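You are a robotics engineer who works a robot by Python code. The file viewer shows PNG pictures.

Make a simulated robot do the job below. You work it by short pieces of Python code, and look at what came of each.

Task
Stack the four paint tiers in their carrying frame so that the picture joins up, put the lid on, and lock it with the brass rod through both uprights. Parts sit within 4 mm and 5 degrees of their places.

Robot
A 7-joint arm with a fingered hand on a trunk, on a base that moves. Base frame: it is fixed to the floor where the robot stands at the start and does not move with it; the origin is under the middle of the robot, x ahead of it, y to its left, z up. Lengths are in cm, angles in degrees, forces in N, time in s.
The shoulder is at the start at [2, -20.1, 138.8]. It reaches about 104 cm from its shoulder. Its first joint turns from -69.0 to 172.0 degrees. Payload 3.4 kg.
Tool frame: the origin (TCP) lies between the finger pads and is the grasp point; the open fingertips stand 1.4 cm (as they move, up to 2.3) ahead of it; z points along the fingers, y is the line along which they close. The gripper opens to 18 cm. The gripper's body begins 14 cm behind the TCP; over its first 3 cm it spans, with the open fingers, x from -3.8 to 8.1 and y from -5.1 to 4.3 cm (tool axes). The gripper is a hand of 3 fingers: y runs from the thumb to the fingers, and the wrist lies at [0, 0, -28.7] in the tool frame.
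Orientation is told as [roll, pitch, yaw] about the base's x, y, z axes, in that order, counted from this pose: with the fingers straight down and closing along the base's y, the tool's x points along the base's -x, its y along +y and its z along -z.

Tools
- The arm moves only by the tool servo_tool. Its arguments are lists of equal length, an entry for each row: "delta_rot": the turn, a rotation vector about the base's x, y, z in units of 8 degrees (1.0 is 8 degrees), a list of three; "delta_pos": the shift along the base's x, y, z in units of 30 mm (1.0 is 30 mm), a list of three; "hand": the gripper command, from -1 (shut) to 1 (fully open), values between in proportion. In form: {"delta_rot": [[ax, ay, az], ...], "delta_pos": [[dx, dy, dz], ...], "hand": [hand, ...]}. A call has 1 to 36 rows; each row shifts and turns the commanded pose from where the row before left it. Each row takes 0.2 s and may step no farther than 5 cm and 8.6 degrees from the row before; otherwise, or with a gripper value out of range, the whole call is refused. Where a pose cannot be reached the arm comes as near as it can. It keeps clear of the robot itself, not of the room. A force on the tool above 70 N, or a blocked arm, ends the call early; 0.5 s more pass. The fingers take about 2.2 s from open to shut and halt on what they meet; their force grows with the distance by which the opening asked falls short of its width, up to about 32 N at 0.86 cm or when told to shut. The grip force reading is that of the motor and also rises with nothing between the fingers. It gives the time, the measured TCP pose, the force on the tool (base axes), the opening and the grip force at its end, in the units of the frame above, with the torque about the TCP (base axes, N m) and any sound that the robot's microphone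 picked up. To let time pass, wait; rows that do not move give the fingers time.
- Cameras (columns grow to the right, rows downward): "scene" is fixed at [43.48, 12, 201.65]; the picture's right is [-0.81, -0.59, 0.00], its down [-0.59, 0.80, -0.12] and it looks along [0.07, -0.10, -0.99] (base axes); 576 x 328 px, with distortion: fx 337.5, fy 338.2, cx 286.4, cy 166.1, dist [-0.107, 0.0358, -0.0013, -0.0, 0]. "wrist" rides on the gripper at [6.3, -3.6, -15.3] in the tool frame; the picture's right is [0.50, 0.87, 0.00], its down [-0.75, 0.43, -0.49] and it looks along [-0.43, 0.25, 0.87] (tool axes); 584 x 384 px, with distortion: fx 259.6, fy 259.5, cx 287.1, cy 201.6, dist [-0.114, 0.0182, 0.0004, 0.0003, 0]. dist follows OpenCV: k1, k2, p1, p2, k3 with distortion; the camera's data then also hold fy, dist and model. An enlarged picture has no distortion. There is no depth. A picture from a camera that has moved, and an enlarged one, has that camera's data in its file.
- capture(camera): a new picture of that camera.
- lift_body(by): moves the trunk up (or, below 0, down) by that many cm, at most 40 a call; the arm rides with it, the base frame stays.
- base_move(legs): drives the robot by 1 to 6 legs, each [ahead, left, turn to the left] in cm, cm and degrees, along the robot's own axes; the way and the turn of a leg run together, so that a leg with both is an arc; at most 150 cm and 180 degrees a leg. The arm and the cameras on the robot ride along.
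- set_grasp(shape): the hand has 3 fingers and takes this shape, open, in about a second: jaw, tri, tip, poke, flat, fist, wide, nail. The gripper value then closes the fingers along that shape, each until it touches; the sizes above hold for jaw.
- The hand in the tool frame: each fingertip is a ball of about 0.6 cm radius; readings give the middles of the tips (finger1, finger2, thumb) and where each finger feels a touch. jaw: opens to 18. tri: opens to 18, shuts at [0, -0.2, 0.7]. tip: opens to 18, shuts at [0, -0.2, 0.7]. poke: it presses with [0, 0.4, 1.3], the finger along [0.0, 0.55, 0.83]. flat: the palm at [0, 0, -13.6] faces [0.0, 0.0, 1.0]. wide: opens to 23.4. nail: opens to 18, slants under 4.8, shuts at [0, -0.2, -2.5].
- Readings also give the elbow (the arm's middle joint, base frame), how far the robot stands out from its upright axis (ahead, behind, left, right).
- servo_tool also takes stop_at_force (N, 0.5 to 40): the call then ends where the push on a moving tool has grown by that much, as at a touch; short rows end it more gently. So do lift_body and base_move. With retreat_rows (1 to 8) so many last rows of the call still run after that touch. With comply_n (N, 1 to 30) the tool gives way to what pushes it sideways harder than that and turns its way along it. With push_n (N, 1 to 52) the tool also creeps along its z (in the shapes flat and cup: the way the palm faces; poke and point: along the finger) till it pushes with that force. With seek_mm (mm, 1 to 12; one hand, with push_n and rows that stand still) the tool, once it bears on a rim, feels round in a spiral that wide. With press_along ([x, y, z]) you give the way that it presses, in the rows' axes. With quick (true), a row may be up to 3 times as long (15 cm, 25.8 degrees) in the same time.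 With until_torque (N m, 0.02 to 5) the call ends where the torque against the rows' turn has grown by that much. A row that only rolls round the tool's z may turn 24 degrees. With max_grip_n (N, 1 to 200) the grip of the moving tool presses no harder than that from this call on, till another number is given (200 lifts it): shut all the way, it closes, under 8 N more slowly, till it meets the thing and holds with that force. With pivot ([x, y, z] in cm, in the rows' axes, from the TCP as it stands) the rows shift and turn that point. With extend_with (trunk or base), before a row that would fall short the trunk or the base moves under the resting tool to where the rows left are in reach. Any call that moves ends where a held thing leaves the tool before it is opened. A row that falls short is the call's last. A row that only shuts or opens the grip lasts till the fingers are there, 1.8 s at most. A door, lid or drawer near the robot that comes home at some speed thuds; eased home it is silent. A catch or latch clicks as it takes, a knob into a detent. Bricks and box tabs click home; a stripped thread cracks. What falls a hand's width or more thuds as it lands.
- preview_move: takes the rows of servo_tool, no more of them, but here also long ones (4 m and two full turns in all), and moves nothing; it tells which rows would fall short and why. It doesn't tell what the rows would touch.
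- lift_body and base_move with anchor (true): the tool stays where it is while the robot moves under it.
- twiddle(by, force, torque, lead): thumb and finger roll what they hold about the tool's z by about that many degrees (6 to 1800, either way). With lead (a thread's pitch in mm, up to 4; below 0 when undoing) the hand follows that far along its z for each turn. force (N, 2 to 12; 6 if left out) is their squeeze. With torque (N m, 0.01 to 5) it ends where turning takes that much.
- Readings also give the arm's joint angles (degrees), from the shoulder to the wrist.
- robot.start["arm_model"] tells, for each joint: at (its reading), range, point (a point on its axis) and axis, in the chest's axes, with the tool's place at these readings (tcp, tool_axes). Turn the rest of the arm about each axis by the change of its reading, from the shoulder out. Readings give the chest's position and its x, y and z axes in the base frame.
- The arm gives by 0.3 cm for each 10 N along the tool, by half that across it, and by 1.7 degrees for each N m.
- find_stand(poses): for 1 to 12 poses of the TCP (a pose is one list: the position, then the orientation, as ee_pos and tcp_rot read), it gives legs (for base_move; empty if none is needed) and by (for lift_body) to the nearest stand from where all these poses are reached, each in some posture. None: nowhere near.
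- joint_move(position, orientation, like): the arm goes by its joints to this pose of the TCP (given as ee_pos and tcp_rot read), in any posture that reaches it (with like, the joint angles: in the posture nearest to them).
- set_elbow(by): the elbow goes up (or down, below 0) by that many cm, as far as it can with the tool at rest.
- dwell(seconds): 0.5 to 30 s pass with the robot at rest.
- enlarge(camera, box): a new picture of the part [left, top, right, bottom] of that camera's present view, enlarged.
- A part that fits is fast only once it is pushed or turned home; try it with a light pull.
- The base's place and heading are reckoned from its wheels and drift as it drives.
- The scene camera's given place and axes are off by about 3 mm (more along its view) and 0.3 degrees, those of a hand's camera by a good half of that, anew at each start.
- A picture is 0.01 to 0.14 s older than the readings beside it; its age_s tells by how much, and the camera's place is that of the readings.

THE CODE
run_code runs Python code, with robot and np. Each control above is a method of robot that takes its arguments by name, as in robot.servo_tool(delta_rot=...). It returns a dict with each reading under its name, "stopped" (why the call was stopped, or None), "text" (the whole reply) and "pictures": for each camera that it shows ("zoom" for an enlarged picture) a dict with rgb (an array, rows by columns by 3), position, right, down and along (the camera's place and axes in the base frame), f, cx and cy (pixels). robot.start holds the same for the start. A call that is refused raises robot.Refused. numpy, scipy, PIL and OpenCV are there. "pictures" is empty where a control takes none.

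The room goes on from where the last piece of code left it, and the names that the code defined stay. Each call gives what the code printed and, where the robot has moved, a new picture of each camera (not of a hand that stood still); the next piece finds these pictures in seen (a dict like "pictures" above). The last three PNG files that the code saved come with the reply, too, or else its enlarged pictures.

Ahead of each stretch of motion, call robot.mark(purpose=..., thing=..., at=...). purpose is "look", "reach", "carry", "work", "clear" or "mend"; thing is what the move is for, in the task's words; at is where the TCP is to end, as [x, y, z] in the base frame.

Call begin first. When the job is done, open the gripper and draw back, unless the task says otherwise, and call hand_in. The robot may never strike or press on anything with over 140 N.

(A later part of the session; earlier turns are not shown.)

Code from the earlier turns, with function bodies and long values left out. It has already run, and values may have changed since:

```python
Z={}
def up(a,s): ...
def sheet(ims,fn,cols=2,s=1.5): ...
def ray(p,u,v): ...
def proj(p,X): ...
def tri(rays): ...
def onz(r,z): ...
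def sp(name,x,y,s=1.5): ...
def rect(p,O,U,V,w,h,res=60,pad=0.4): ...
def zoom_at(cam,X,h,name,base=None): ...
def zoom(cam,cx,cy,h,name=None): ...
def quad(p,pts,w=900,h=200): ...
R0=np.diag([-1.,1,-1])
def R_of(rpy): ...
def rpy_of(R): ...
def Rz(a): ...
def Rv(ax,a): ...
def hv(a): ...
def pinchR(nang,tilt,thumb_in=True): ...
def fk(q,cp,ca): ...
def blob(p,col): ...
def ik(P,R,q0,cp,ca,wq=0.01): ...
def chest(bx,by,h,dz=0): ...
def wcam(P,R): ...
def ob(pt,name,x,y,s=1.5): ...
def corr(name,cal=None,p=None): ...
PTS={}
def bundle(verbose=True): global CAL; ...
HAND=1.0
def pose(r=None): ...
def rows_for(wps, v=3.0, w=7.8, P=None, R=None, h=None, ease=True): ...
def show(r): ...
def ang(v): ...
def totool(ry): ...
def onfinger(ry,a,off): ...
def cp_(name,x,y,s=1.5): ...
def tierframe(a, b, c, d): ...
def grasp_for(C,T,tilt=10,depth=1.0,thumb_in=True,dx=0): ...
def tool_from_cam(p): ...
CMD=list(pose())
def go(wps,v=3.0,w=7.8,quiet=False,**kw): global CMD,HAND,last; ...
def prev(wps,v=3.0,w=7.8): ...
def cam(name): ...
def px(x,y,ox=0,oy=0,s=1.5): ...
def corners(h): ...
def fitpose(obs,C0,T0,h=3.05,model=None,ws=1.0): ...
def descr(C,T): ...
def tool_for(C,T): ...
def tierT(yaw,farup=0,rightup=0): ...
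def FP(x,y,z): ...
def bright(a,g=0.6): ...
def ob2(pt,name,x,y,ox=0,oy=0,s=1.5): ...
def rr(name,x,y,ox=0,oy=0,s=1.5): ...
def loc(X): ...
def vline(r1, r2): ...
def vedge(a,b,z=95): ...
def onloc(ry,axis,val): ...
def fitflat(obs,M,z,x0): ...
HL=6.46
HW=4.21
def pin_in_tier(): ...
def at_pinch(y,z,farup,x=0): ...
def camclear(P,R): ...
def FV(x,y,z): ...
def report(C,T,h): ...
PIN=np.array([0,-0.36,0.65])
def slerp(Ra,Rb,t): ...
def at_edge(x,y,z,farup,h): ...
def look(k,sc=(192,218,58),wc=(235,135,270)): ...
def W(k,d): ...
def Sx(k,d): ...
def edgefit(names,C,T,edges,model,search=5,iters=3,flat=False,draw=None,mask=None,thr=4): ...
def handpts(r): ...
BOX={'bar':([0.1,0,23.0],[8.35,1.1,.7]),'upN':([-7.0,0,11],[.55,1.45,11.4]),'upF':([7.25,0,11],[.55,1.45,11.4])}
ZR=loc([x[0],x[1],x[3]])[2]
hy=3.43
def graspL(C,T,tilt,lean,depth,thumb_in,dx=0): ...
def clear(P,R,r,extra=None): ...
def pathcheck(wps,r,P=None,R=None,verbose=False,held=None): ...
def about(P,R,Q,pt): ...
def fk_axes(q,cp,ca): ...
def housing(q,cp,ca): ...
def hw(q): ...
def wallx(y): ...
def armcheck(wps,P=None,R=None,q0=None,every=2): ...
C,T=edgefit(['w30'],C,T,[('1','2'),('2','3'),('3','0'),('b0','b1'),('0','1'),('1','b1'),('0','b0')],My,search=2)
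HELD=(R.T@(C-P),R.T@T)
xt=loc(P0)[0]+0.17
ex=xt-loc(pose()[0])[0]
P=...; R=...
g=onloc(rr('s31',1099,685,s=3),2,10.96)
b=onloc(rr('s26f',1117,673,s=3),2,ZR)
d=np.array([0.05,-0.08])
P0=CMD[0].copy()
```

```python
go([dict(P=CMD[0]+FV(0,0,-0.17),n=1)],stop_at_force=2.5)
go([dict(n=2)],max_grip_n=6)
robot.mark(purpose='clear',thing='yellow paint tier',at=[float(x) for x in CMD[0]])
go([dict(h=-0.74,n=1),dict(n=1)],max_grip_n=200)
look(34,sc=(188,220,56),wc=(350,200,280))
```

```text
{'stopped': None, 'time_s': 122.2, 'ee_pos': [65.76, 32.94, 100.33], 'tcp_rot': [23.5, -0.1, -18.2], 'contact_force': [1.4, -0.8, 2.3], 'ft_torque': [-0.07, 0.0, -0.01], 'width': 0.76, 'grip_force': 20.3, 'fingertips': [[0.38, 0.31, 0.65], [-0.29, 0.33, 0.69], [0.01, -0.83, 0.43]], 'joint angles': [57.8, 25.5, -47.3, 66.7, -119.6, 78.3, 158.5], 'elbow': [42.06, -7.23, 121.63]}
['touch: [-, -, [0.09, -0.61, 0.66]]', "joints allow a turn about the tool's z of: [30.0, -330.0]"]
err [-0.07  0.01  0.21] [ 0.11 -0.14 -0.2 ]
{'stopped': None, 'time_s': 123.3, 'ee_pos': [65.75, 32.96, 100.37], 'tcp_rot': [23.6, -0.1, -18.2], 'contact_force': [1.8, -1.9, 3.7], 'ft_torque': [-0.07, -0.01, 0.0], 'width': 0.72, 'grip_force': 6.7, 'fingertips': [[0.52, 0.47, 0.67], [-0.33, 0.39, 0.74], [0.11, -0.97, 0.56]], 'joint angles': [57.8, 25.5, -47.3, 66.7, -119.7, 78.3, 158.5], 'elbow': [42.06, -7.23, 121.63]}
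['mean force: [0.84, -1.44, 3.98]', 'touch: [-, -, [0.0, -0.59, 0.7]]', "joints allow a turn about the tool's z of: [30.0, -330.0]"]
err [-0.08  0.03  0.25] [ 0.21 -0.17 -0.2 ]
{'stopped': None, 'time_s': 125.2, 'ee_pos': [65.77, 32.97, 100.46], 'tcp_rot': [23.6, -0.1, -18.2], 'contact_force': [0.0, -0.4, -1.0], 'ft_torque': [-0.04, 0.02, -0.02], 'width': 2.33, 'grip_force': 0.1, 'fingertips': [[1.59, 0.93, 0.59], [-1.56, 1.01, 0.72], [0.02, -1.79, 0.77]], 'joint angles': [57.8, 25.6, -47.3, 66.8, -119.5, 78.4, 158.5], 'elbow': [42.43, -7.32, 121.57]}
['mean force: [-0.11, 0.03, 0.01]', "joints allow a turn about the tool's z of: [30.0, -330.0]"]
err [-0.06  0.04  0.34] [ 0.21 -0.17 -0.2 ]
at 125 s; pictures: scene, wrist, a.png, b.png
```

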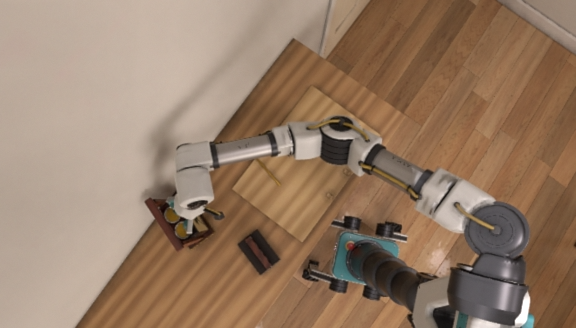

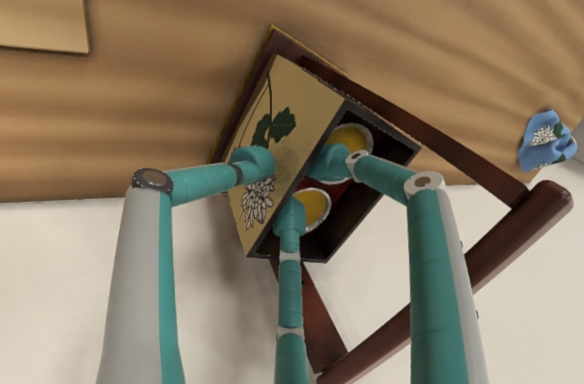

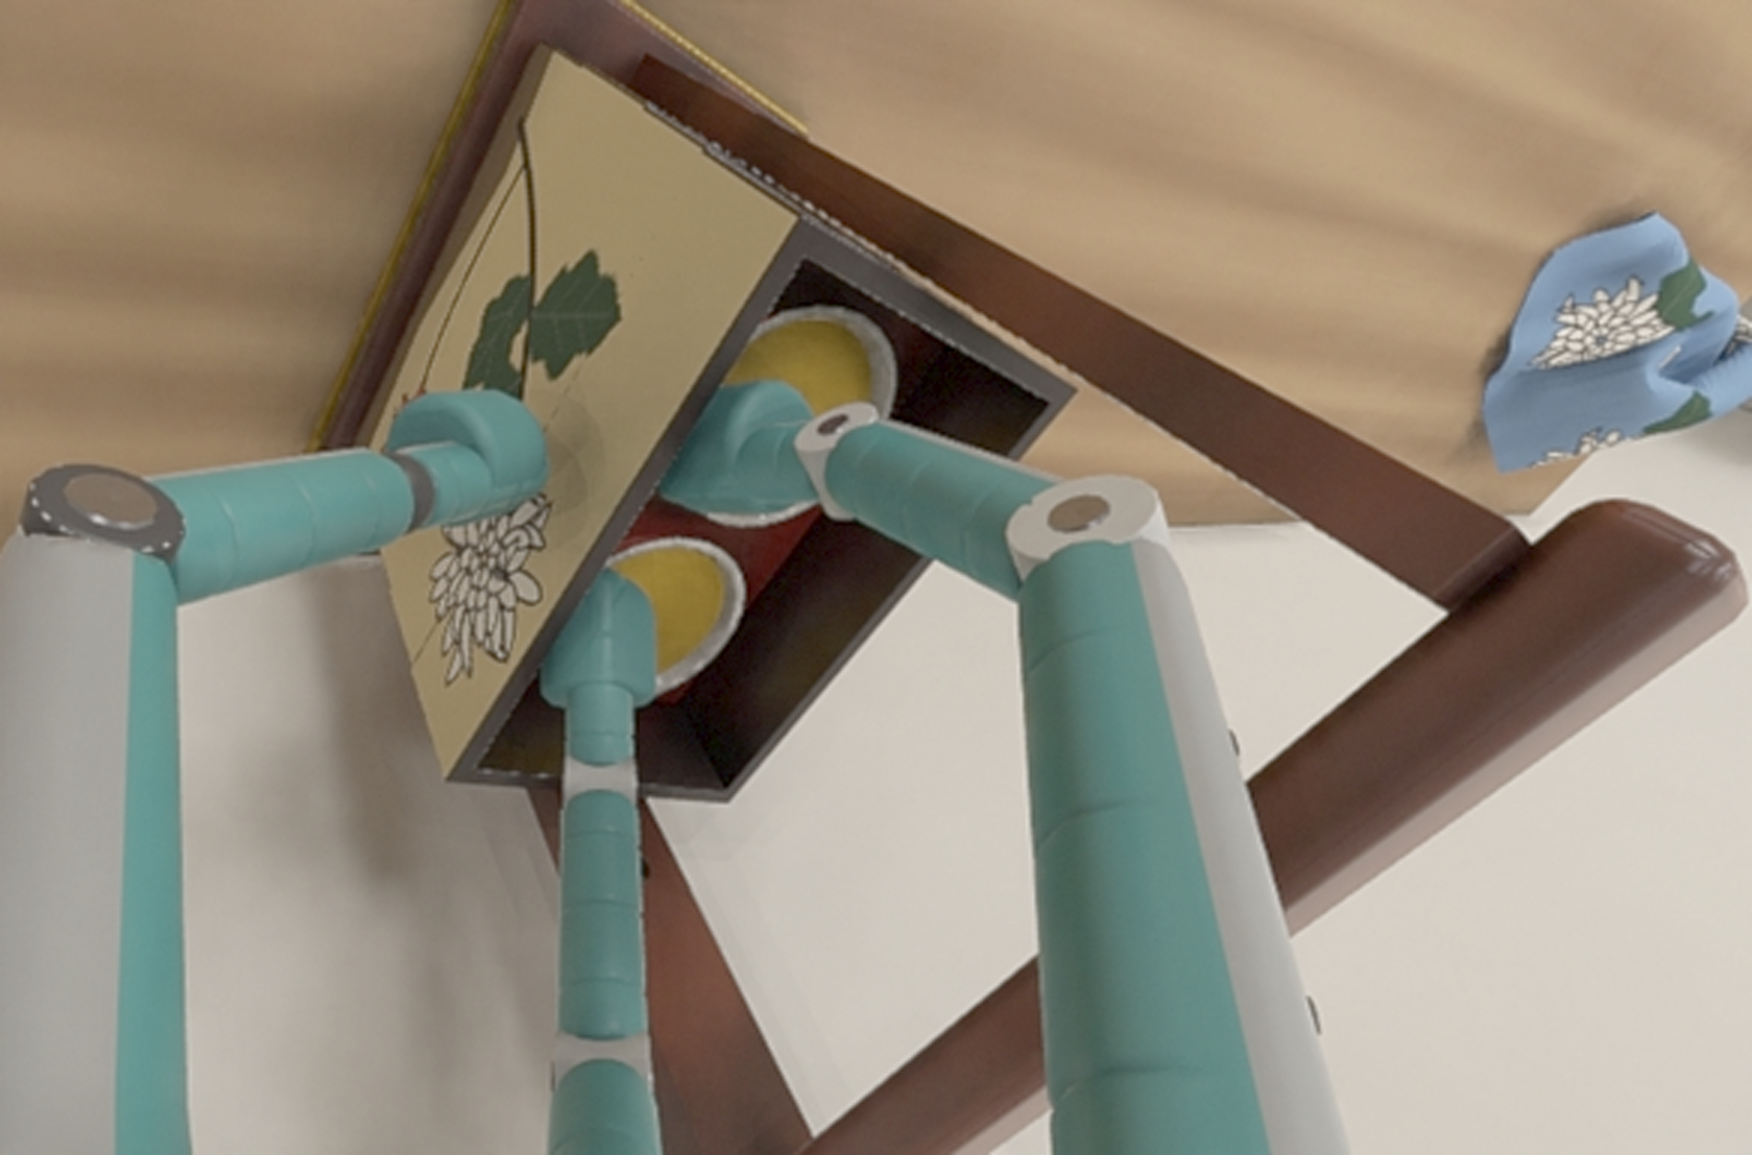

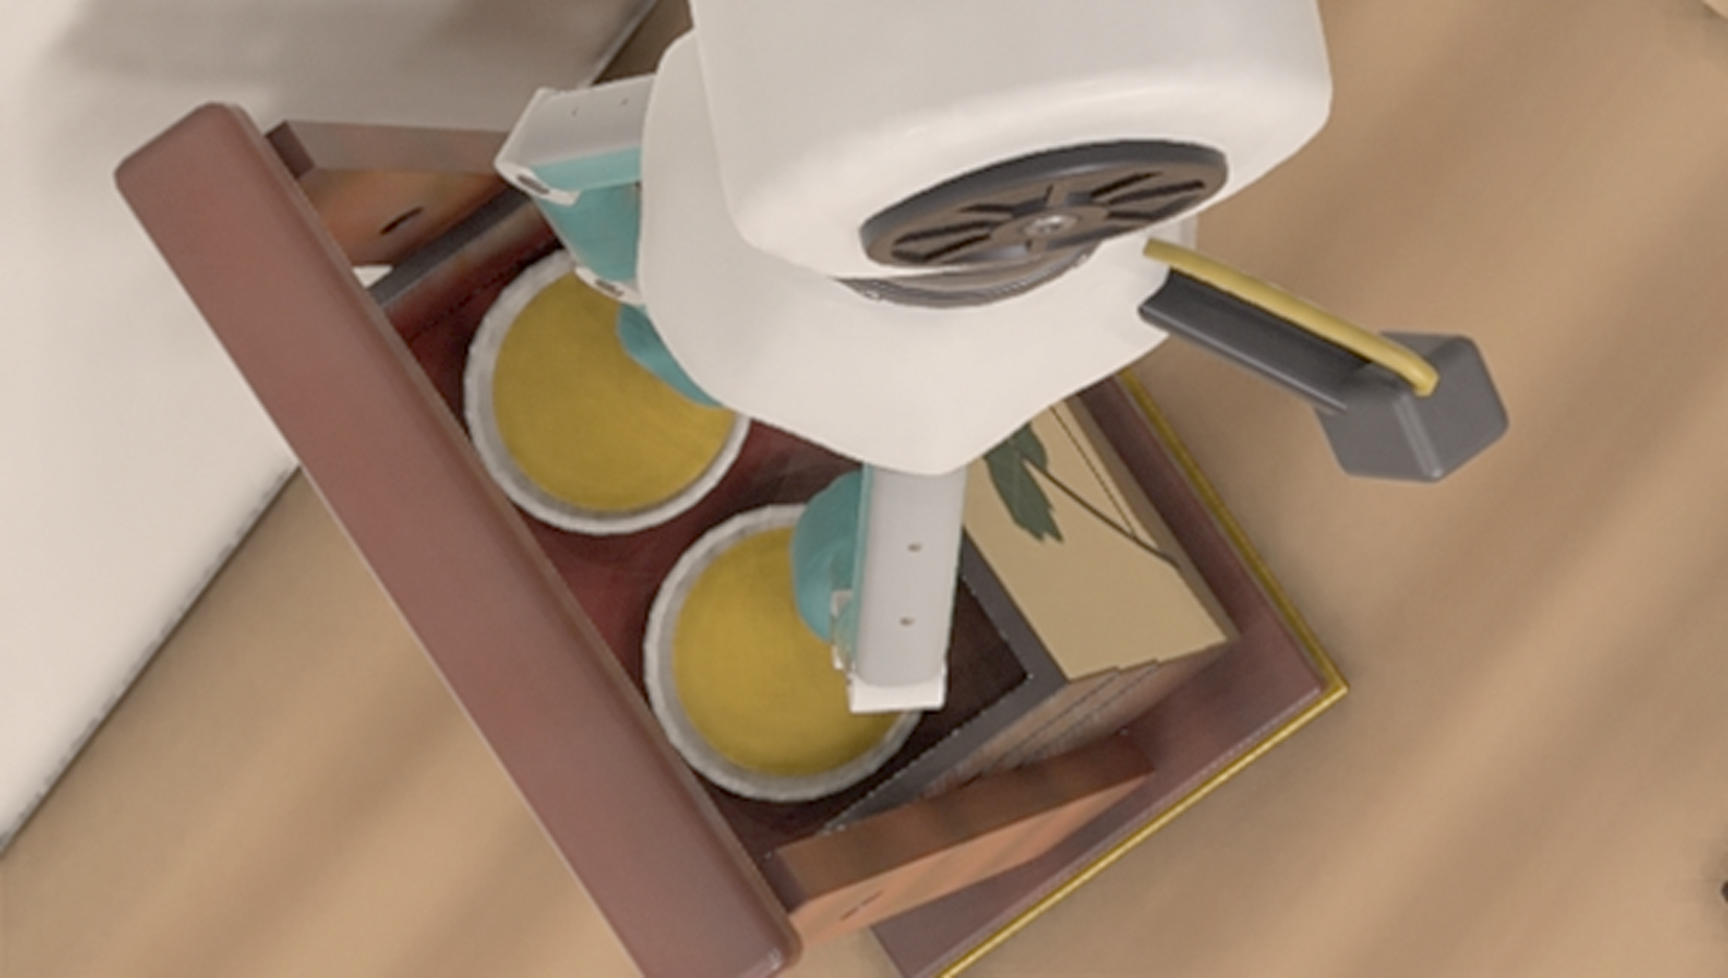

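```python
print(BOX,PIN,R0)
print(list(Z.keys()))
print({k:np.round(v,2) for k,v in PTS.items()})
zoom('scene',259,251,56,'lid34');sheet([bright(Z['lid34']['rgb'])],'a.png',cols=1,s=3)
zoom('scene',268,170,56,'rod34');sheet([bright(Z['rod34']['rgb'])],'b.png',cols=1,s=3)
```

```text
{'bar': ([0.1, 0, 23.0], [8.35, 1.1, 0.7]), 'upN': ([-7.0, 0, 11], [0.55, 1.45, 11.4]), 'upF': ([7.25, 0, 11], [0.55, 1.45, 11.4])} [ 0.   -0.36  0.65] [[-1.  0.  0.]
 [ 0.  1.  0.]
 [ 0.  0. -1.]]
['s_blue', 's_yellow', 's_red', 's_green', 's_lid', 's_frame', 's_rod', 'w_blue', 'w_yellow', 'w_red', 'w_green', 's_fr1', 's_fr2', 's_tc', 's_bc', 'w_tc', 'w_bc', 'w_fr', 'w_bc2', 'w_redp', 'w_greenp', 's_yelp', 's_y2', 'w_b2', 's_h1', 's_h2', 's_h3', 'w_h4', 'W1', 'W0', 'w1_green', 'w1_lid', 'w1_frame', 'w1_red', 'w1_yellow', 'w1_blue', 'W2', 'w2_f', 'w2_blue', 'w2_red', 'w2_tc', 's2_h', 'w3', 'w4', 's4', 'W5', 'w5', 'w5f', 's5', 'w5a', 'w5b', 'w5y', 'w5r', 's5a', 's5b', 'w6', 's6', 'w6l', 'w7', 's7', 'w8', 's8', 'w9', 's9', 'w10', 's10', 'w11', 's11', 'w12', 's12', 'w13', 's13', 'w14', 's14', 'w15', 's15', 'w15a', 'w15b', 'w15c', 'w16', 's16', 'w17', 's17', 'w18', 's18', 'w19', 's19', 'w20', 's20', 'w20f', 'w21', 's21', 'w22', 's22', 'w23', 's23', 's24', 'w25', 's25', 'w26', 's26', 's26f', 'w26b', 'w_0full', 's_door', 'w27', 's27', 'w28', 's28', 'w29', 's29', 'w30', 's30', 'w31', 's31', 'w32', 's32', 'w33', 's33', 'w34', 's34']
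{'b0': array([ 70.46, -29.19,  89.25]), 'b1': array([ 58.97, -35.14,  89.28]), 'b2': array([ 55.2 , -27.81,  90.76]), 'b3': array([ 66.63, -21.84,  90.87]), 'bb1': array([ 58.64, -34.62,  86.24]), 'bb2': array([ 54.89, -27.29,  87.83]), 'bc': array([ 32.1 , -26.71,  86.5 ]), 'bc2': array([61.83, 19.28, 86.72]), 'g0': array([40.77,  2.6 , 90.98]), 'g1': array([45.17,  9.84, 90.92]), 'g2': array([34.1 , 16.48, 90.98]), 'g3': array([29.77,  9.23, 91.04]), 'gb0': array([40.81,  2.67, 87.12]), 'k0': array([47.14, 27.89, 89.06]), 'k1': array([35.64, 31.13, 89.03]), 'k2': array([36.12, 33.01, 89.01]), 'k3': array([47.67, 29.8 , 89.06]), 'l0': array([46.81, 24.77, 86.97]), 'l1': array([34.36, 28.15, 87.04]), 'l2': array([36.53, 36.17, 86.97]), 'l3': array([48.93, 32.84, 86.94]), 'r0': array([ 46.07, -19.17,  90.17]), 'r1': array([ 37.65, -18.97,  90.14]), 'r2': array([37.98, -6.04, 90.06]), 'r3': array([46.38, -6.28, 90.11]), 'rodF': array([68.97,  4.34, 87.19]), 'rodN': array([49.38,  8.45, 87.19]), 'tc': array([ 78.37, -37.5 ,  85.72]), 'y0': array([ 63.2 , -10.24,  89.78]), 'y1': array([65.49, -2.2 , 89.75]), 'y2': array([77.93, -5.57, 89.74]), 'y3': array([ 75.71, -13.71,  89.69]), 'yb0': array([ 63.25, -10.24,  86.32]), 'yb1': array([65.49, -2.15, 86.35]), 'fA': array([59.52, 34.68, 87.57]), 'fAi': array([60.1 , 34.97, 87.61]), 'fB': array([71.91, 30.97, 87.28]), 'fBi': array([71.64, 31.63, 87.08]), 'fU': array([59.23, 37.73, 87.24])}
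at 125 s; pictures: a.png, b.png
```

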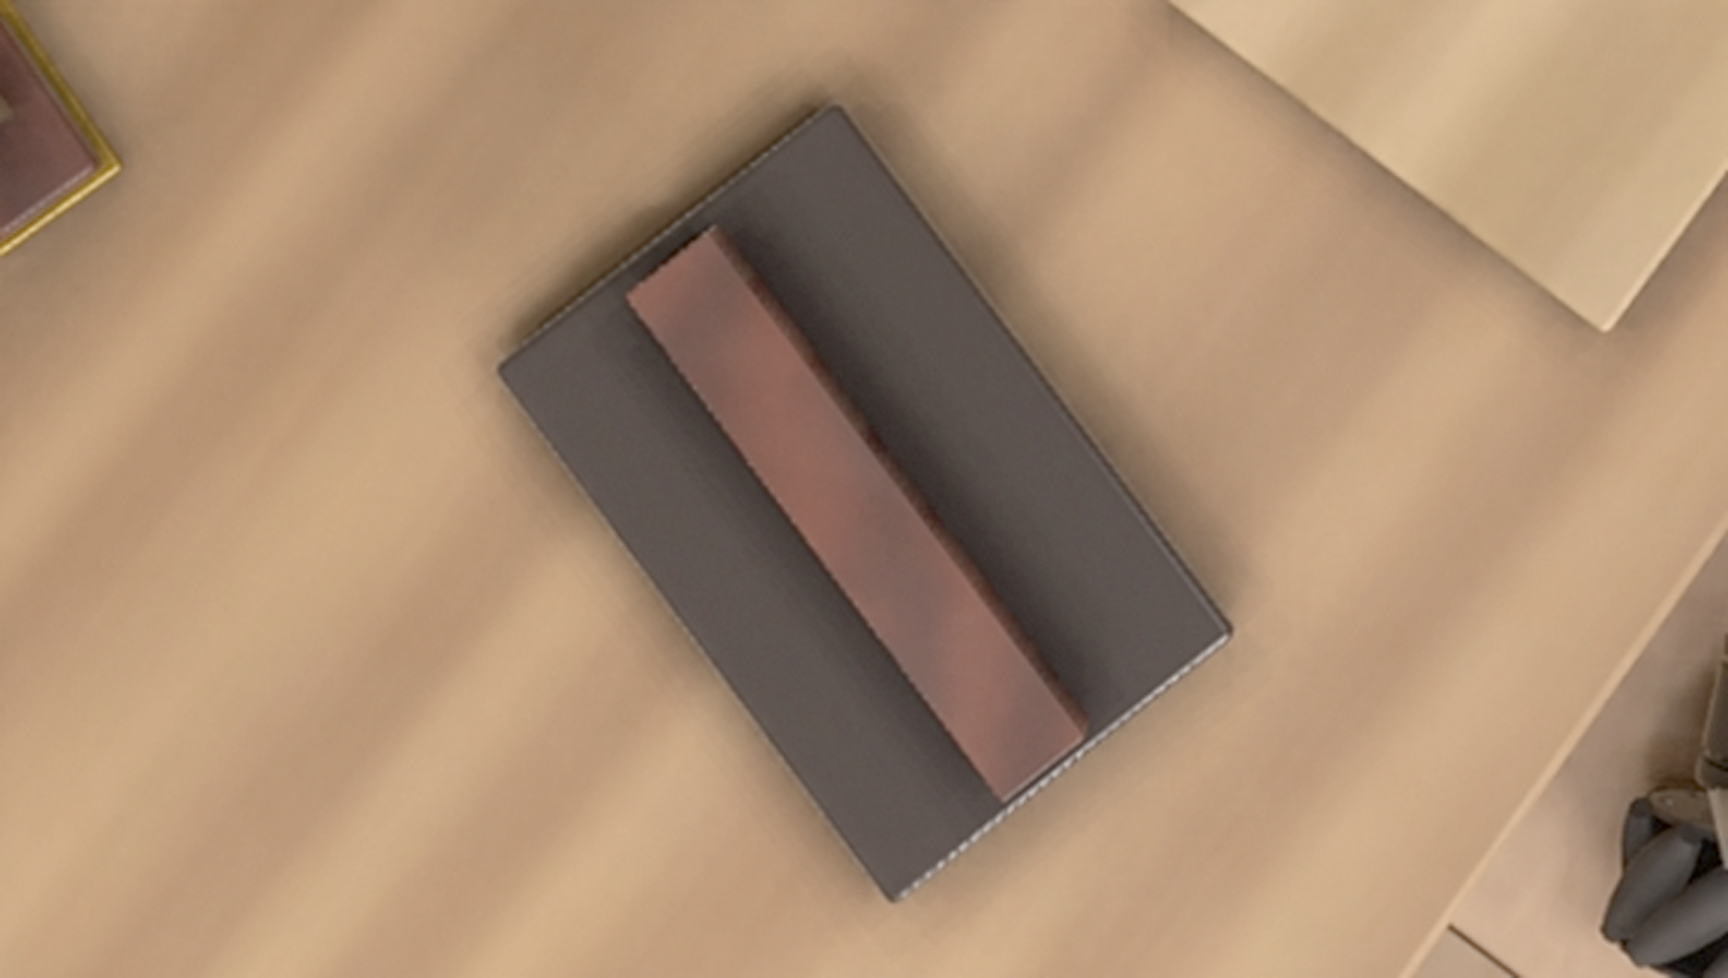

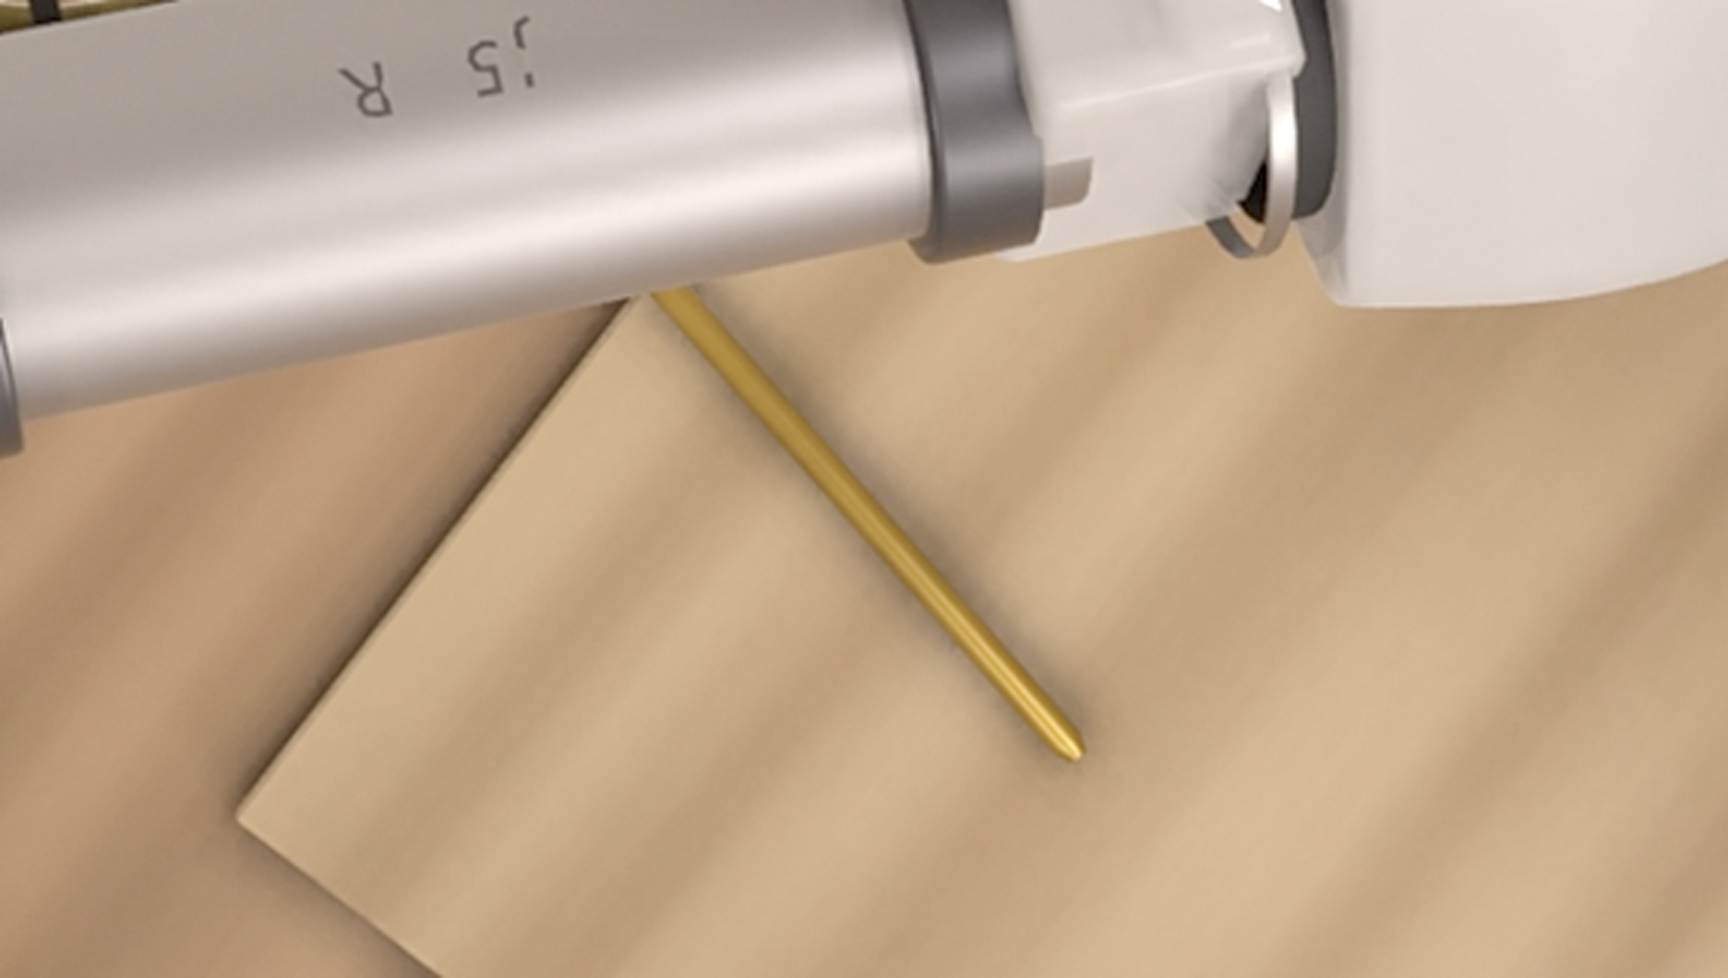

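```python
sc={'l0':(836,103),'l1':(1233,631),'l2':(893,903),'l3':(497,370),'k0':(713,229),'k1':(1083,735),'k2':(1001,800),'k3':(626,294)}
for k,v in sc.items(): print(k,onz(rr('lid34',*v,s=3),87.08 if k[0]=='l' else 89.14))
ML={'l0':[HL,-HW,0],'l1':[-HL,-HW,0],'l2':[-HL,HW,0],'l3':[HL,HW,0],'k0':[6,-1,2.05],'k1':[-6,-1,2.05],'k2':[-6,1,2.05],'k3':[6,1,2.05]}
LC=np.array([42.0,30.4,87.08]);LY=-15.8
def lidgrasp(C,yaw,tilt=19.5,zt=0.70):
    T=Rz(yaw);R=T@pinchR(-90,tilt,False);r=3.2/np.cos(np.radians(tilt))/1.5
    return C+T@np.array([0,-1.6,zt])-R@np.array([0,-r,0.7]),R,r
Pg,Rg,r=lidgrasp(LC,LY);print(Pg,rpy_of(Rg),r)
P0,R0_=CMD
wps=[dict(P=P0+FV(0,-0.3,2.6),n=2),dict(P=P0+FV(-0.5,-4,4.5),n=2),dict(P=P0+FV(-5,-9,4.5),n=2),dict(P=P0+FV(-13,-11.5,1.5),n=3,h=-0.55),dict(P=Pg+[0,-1,7],R=Rg,h=-0.42)]
pathcheck(wps,1.8,verbose=True);armcheck(wps);prev(wps+[dict(P=Pg)])
sheet([bright(Z['w1_lid']['rgb'])],'a.png',cols=1,s=3)
```

```text
l0 [47.27 23.02 87.08]
l1 [34.93 26.46 87.08]
l2 [37.14 34.5  87.08]
l3 [49.48 31.08 87.08]
k0 [47.66 26.14 89.14]
k1 [36.22 29.46 89.14]
k2 [36.75 31.35 89.14]
k3 [48.26 28.12 89.14]
[42.08 30.69 89.2 ] [ 19.5   0.  -15.8] 2.2631438924479936
0 [ 0.14 -4.24 13.97] {'bar': 2.52, 'upN': 2.53, 'upF': 2.65, 'wall': 6.44}
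1 [ 0.14 -4.39 15.27] {'bar': 2.42, 'upN': 2.67, 'upF': 2.76, 'wall': 6.49}
2 [-0.11 -6.24 16.22] {'bar': 3.99, 'upN': 3.95, 'upF': 4.32, 'wall': 7.29}
3 [-0.36 -8.09 17.17] {'bar': 5.57, 'upN': 5.45, 'upF': 5.99, 'wall': 8.09}
4 [ -2.61 -10.59  17.17] {'bar': 8.0, 'upN': 7.45, 'upF': 9.31, 'wall': 10.99}
5 [ -4.86 -13.09  17.17] {'bar': 10.46, 'upN': 9.86, 'upF': 12.65, 'wall': 13.9}
6 [ -7.53 -13.93  16.17] {'bar': 11.59, 'upN': 10.76, 'upF': 14.98, 'wall': 16.69}
7 [-10.2  -14.76  15.17] {'bar': 12.64, 'upN': 11.63, 'upF': 17.29, 'wall': 19.49}
8 [-12.86 -15.59  14.17] {'bar': 13.71, 'upN': 12.68, 'upF': 19.7, 'wall': 22.28}
9 [-15.05 -15.23  12.81] {'bar': 13.66, 'upN': 12.68, 'upF': 20.95, 'wall': 24.2}
10 [-17.24 -14.86  11.46] {'bar': 13.76, 'upN': 13.06, 'upF': 22.34, 'wall': 26.12}
11 [-19.43 -14.5   10.1 ] {'bar': 14.32, 'upN': 13.74, 'upF': 23.87, 'wall': 28.04}
12 [-21.62 -14.13   8.75] {'bar': 15.3, 'upN': 14.44, 'upF': 25.51, 'wall': 29.96}
{'bar': (2.42, 1), 'upN': (2.53, 0), 'upF': (2.65, 0), 'wall': (6.44, 0)} max step 3.36 1.11 13
housing/q7/err [(1, 6.4, 158, 0.0), (3, 7.8, 160, 0.0), (5, 13.2, 168, 0.0), (7, 18.6, 171, 0.0), (9, 23.1, 171, 0.0), (11, 26.6, 171, 0.0), (12, 28.3, 171, 0.0)] [  27.   22.  -30.  111. -141.  100.  172.]
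16 rows
every row is in reach
fingertips at the last pose, as now bent (base frame): [[40.8, 32.2, 88.8], [43.8, 31.3, 88.8], [41.6, 29.3, 87.9]]
at 125 s; pictures: scene, wrist, a.png
```

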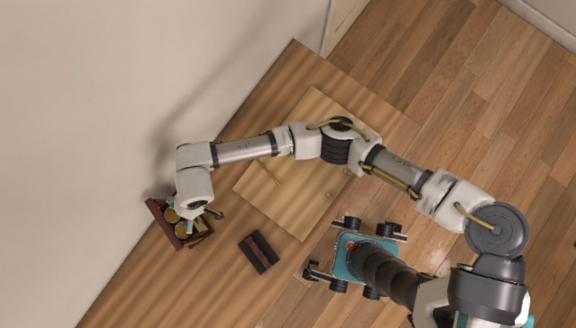

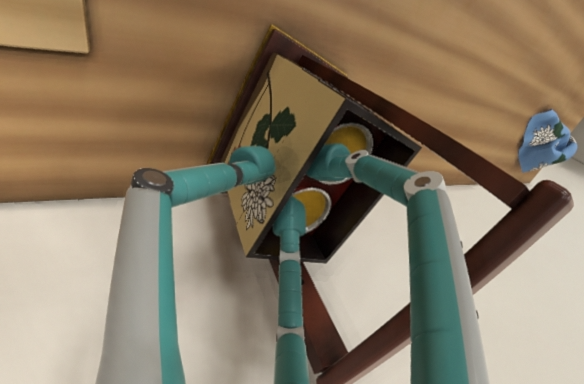

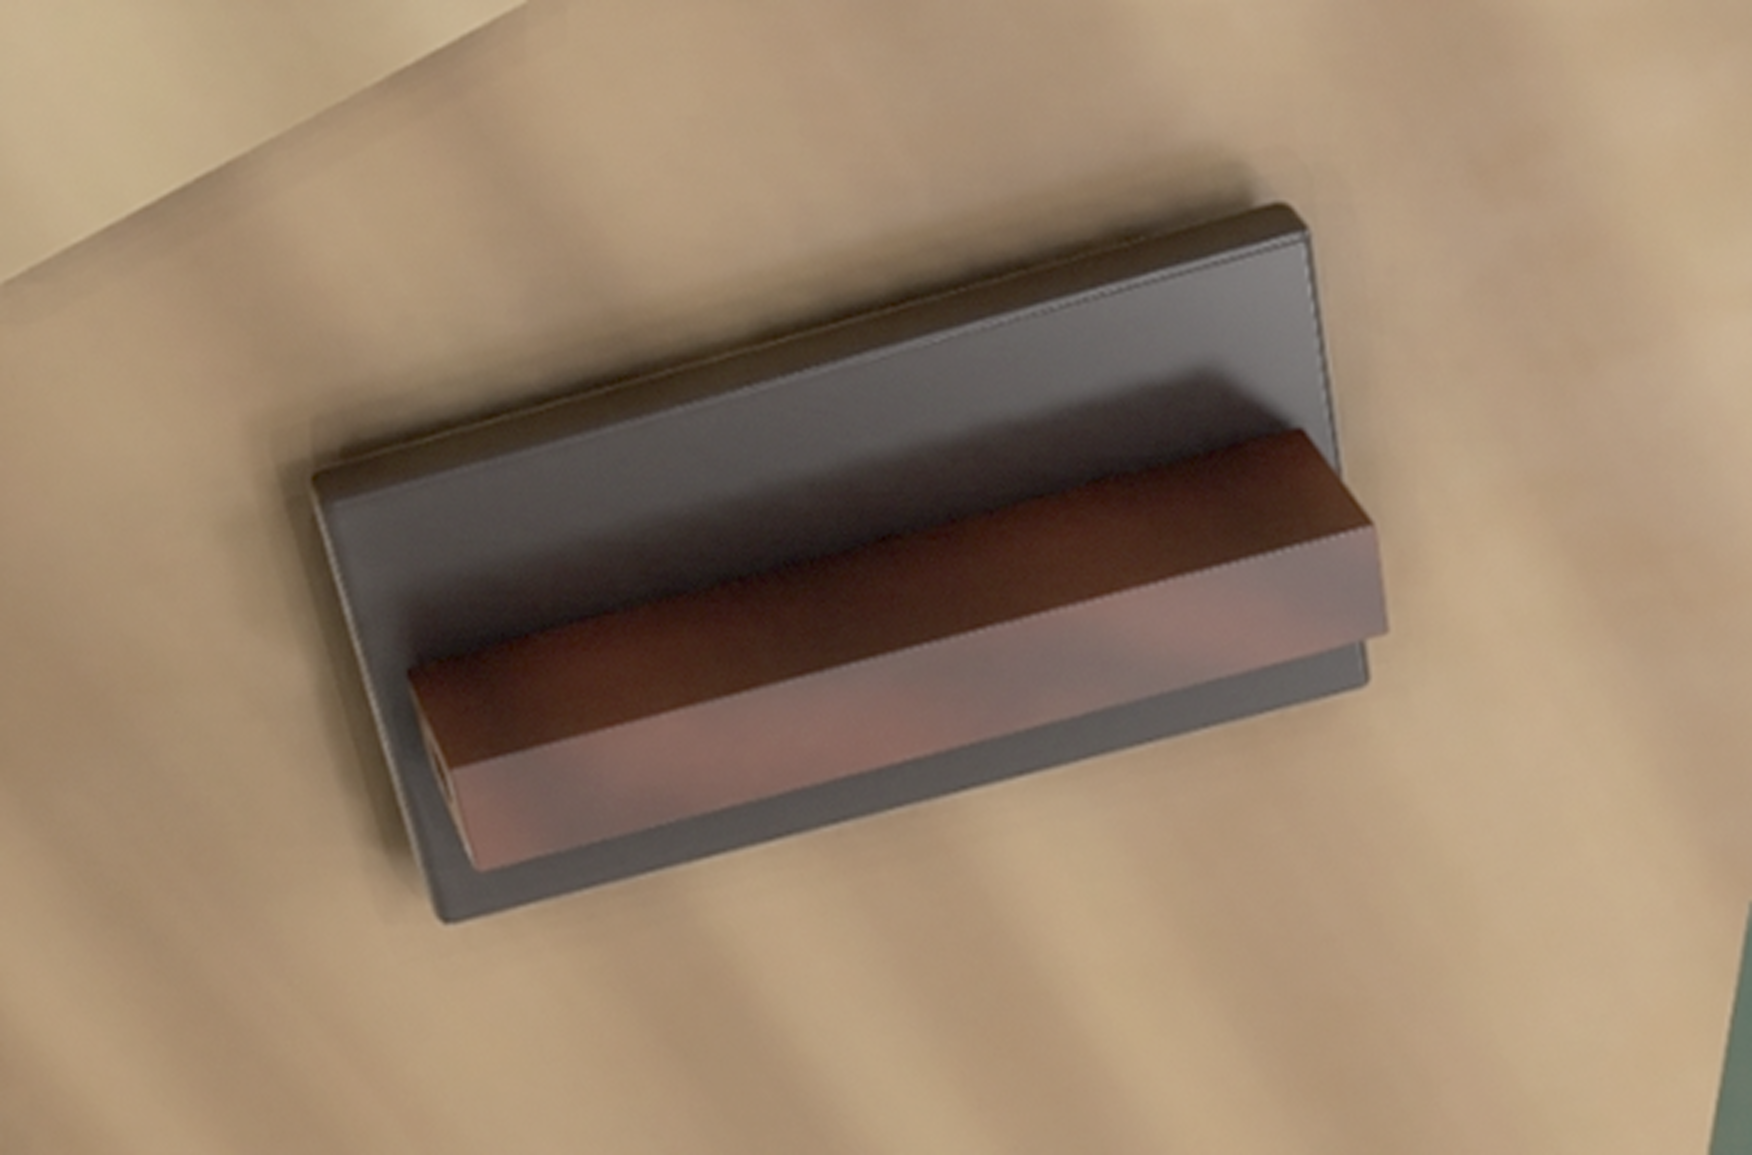

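```python
Z['s_lid34']=Z['lid34'];Z['s_rod34']=Z['rod34']
for k,v in sc.items(): print(k,onz(rr('s_lid34',*v,s=3),87.08 if k[0]=='l' else 89.14))
```

```text
l0 [46.77 24.78 87.08]
l1 [34.41 28.12 87.08]
l2 [36.55 36.18 87.08]
l3 [48.91 32.86 87.08]
k0 [47.14 27.89 89.14]
k1 [35.68 31.11 89.14]
k2 [36.19 33.01 89.14]
k3 [47.72 29.87 89.14]
at 125 s; pictures: none, as the robot has not moved
```

```python
LC=np.array([41.9,30.45,87.08]);Pg,Rg,r=lidgrasp(LC,-15.6)
robot.mark(purpose='reach',thing='lid',at=[float(x) for x in Pg])
wps=[dict(P=P0+FV(0,-0.3,2.6),n=2),dict(P=P0+FV(-0.5,-4,4.3),n=2),dict(P=P0+FV(-5,-9,4.3),n=2),dict(P=P0+FV(-13,-11.5,1.5),n=3,h=-0.55),dict(P=Pg+[0,-0.7,5.5],R=Rg,h=-0.48,n=5)]
go(wps)
zoom('wrist',292,192,384,'w35');sheet([bright(Z['w35']['rgb'])],'a.png',cols=1,s=3)
zoom('scene',180,222,56,'s35');sheet([bright(Z['s35']['rgb'])],'b.png',cols=1,s=3)
```

```text
{'stopped': None, 'time_s': 128.6, 'ee_pos': [41.81, 29.99, 94.73], 'tcp_rot': [19.5, -0.2, -15.6], 'contact_force': [1.1, 0.0, 0.3], 'ft_torque': [0.0, 0.01, 0.04], 'width': 4.55, 'grip_force': 0.0, 'fingertips': [[2.54, 1.47, 0.8], [-2.63, 1.52, 0.86], [-0.05, -3.05, 0.75]], 'joint angles': [27.3, 21.9, -33.4, 109.3, -141.4, 98.1, 173.3], 'elbow': [30.17, -10.65, 107.63]}
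["joints allow a turn about the tool's z of: [20.0, -360.0]"]
err [-0.17 -0.05  0.03] [-0.05 -0.19 -0.  ]
at 129 s; pictures: scene, wrist, a.png, b.png
```

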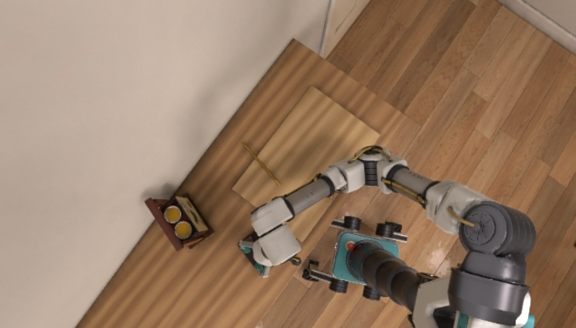

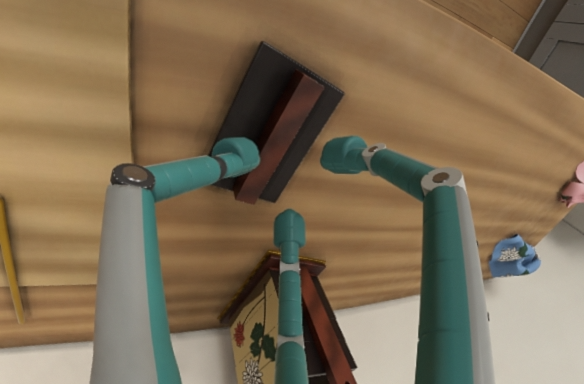

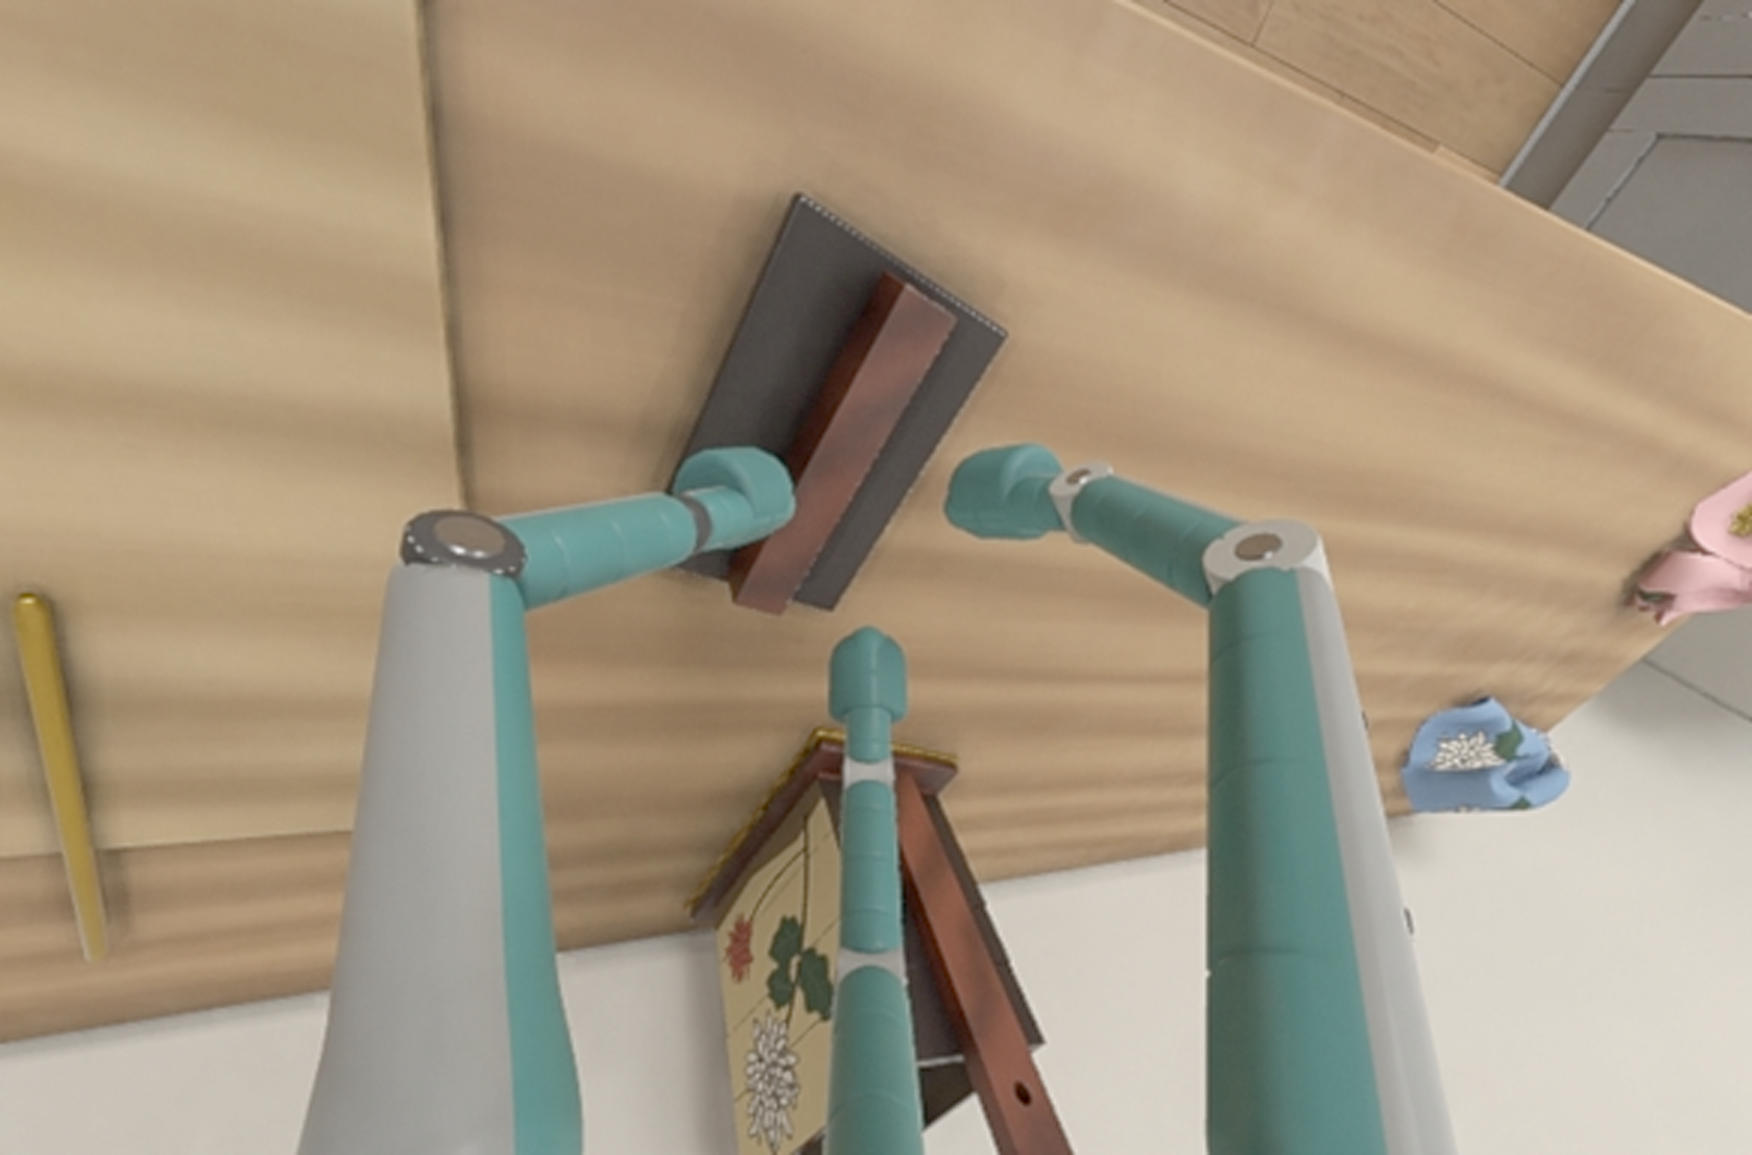

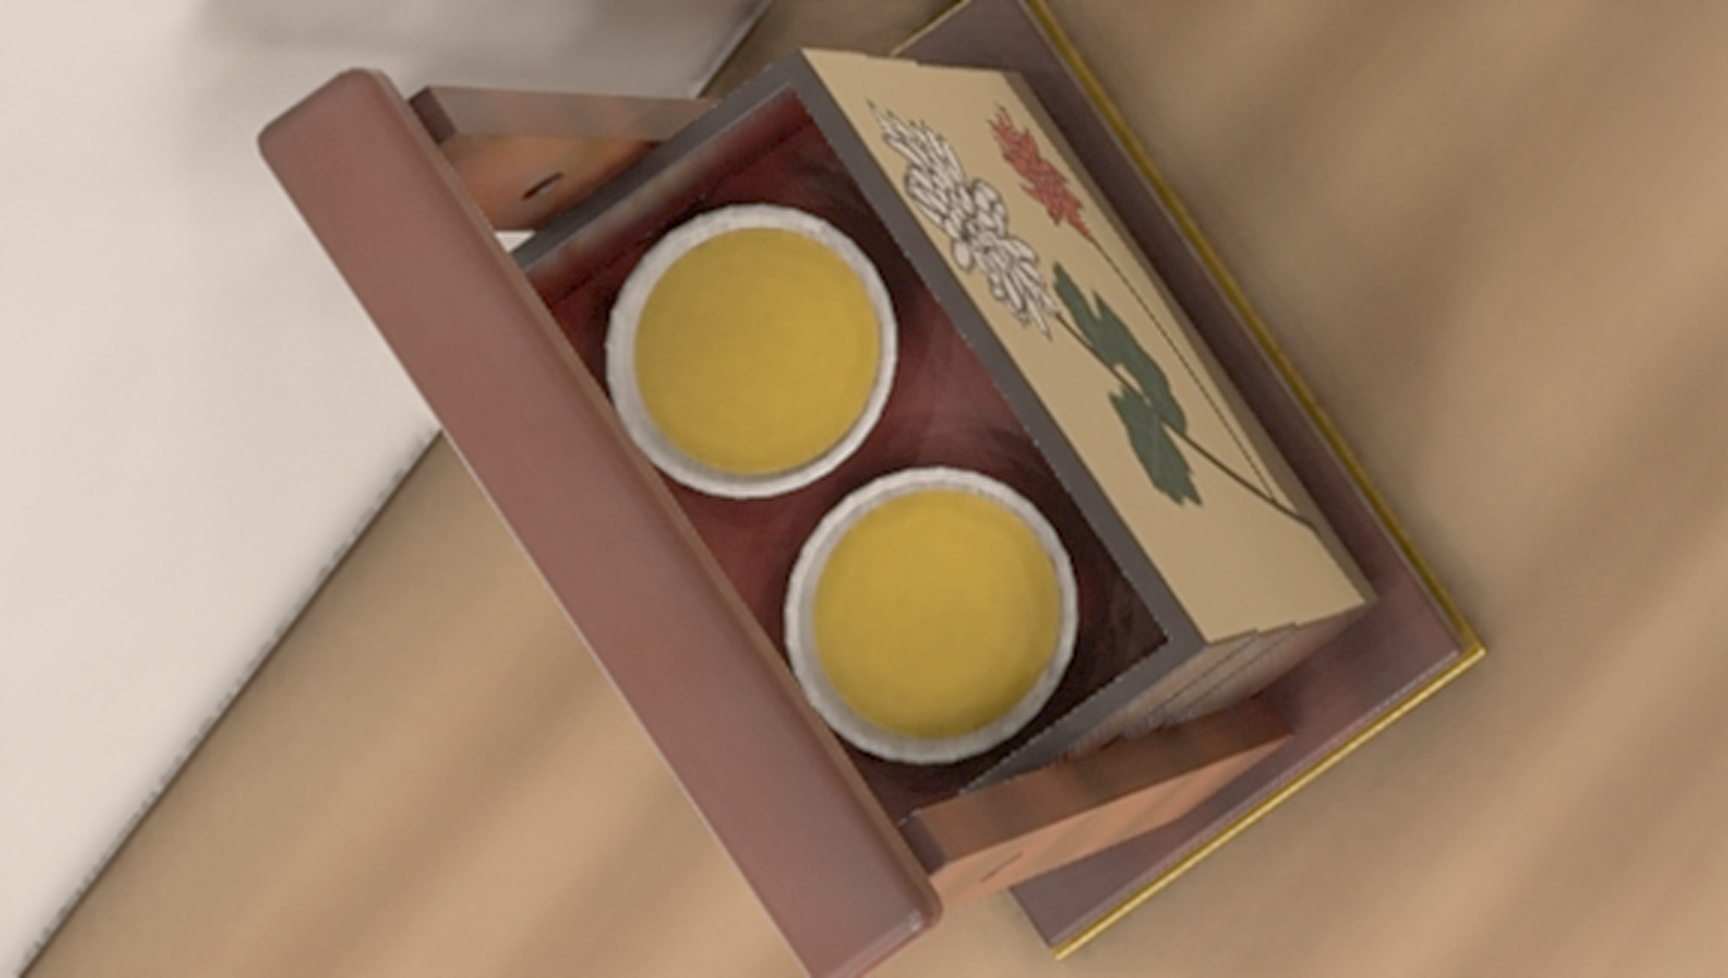

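```python
zoom('wrist',276,122,190,'w35l');sheet([bright(Z['w35l']['rgb'])],'a.png',cols=1,s=3)
zoom('wrist',300,320,128,'w35f');sheet([bright(Z['w35f']['rgb'])],'b.png',cols=1,s=3)
zoom('scene',262,164,56,'s35r');sheet([bright(Z['s35r']['rgb'])],'c.png',cols=1,s=3)
zoom('wrist',20,260,150,'w35r')
```

```text
at 129 s; pictures: a.png, b.png, c.png
```

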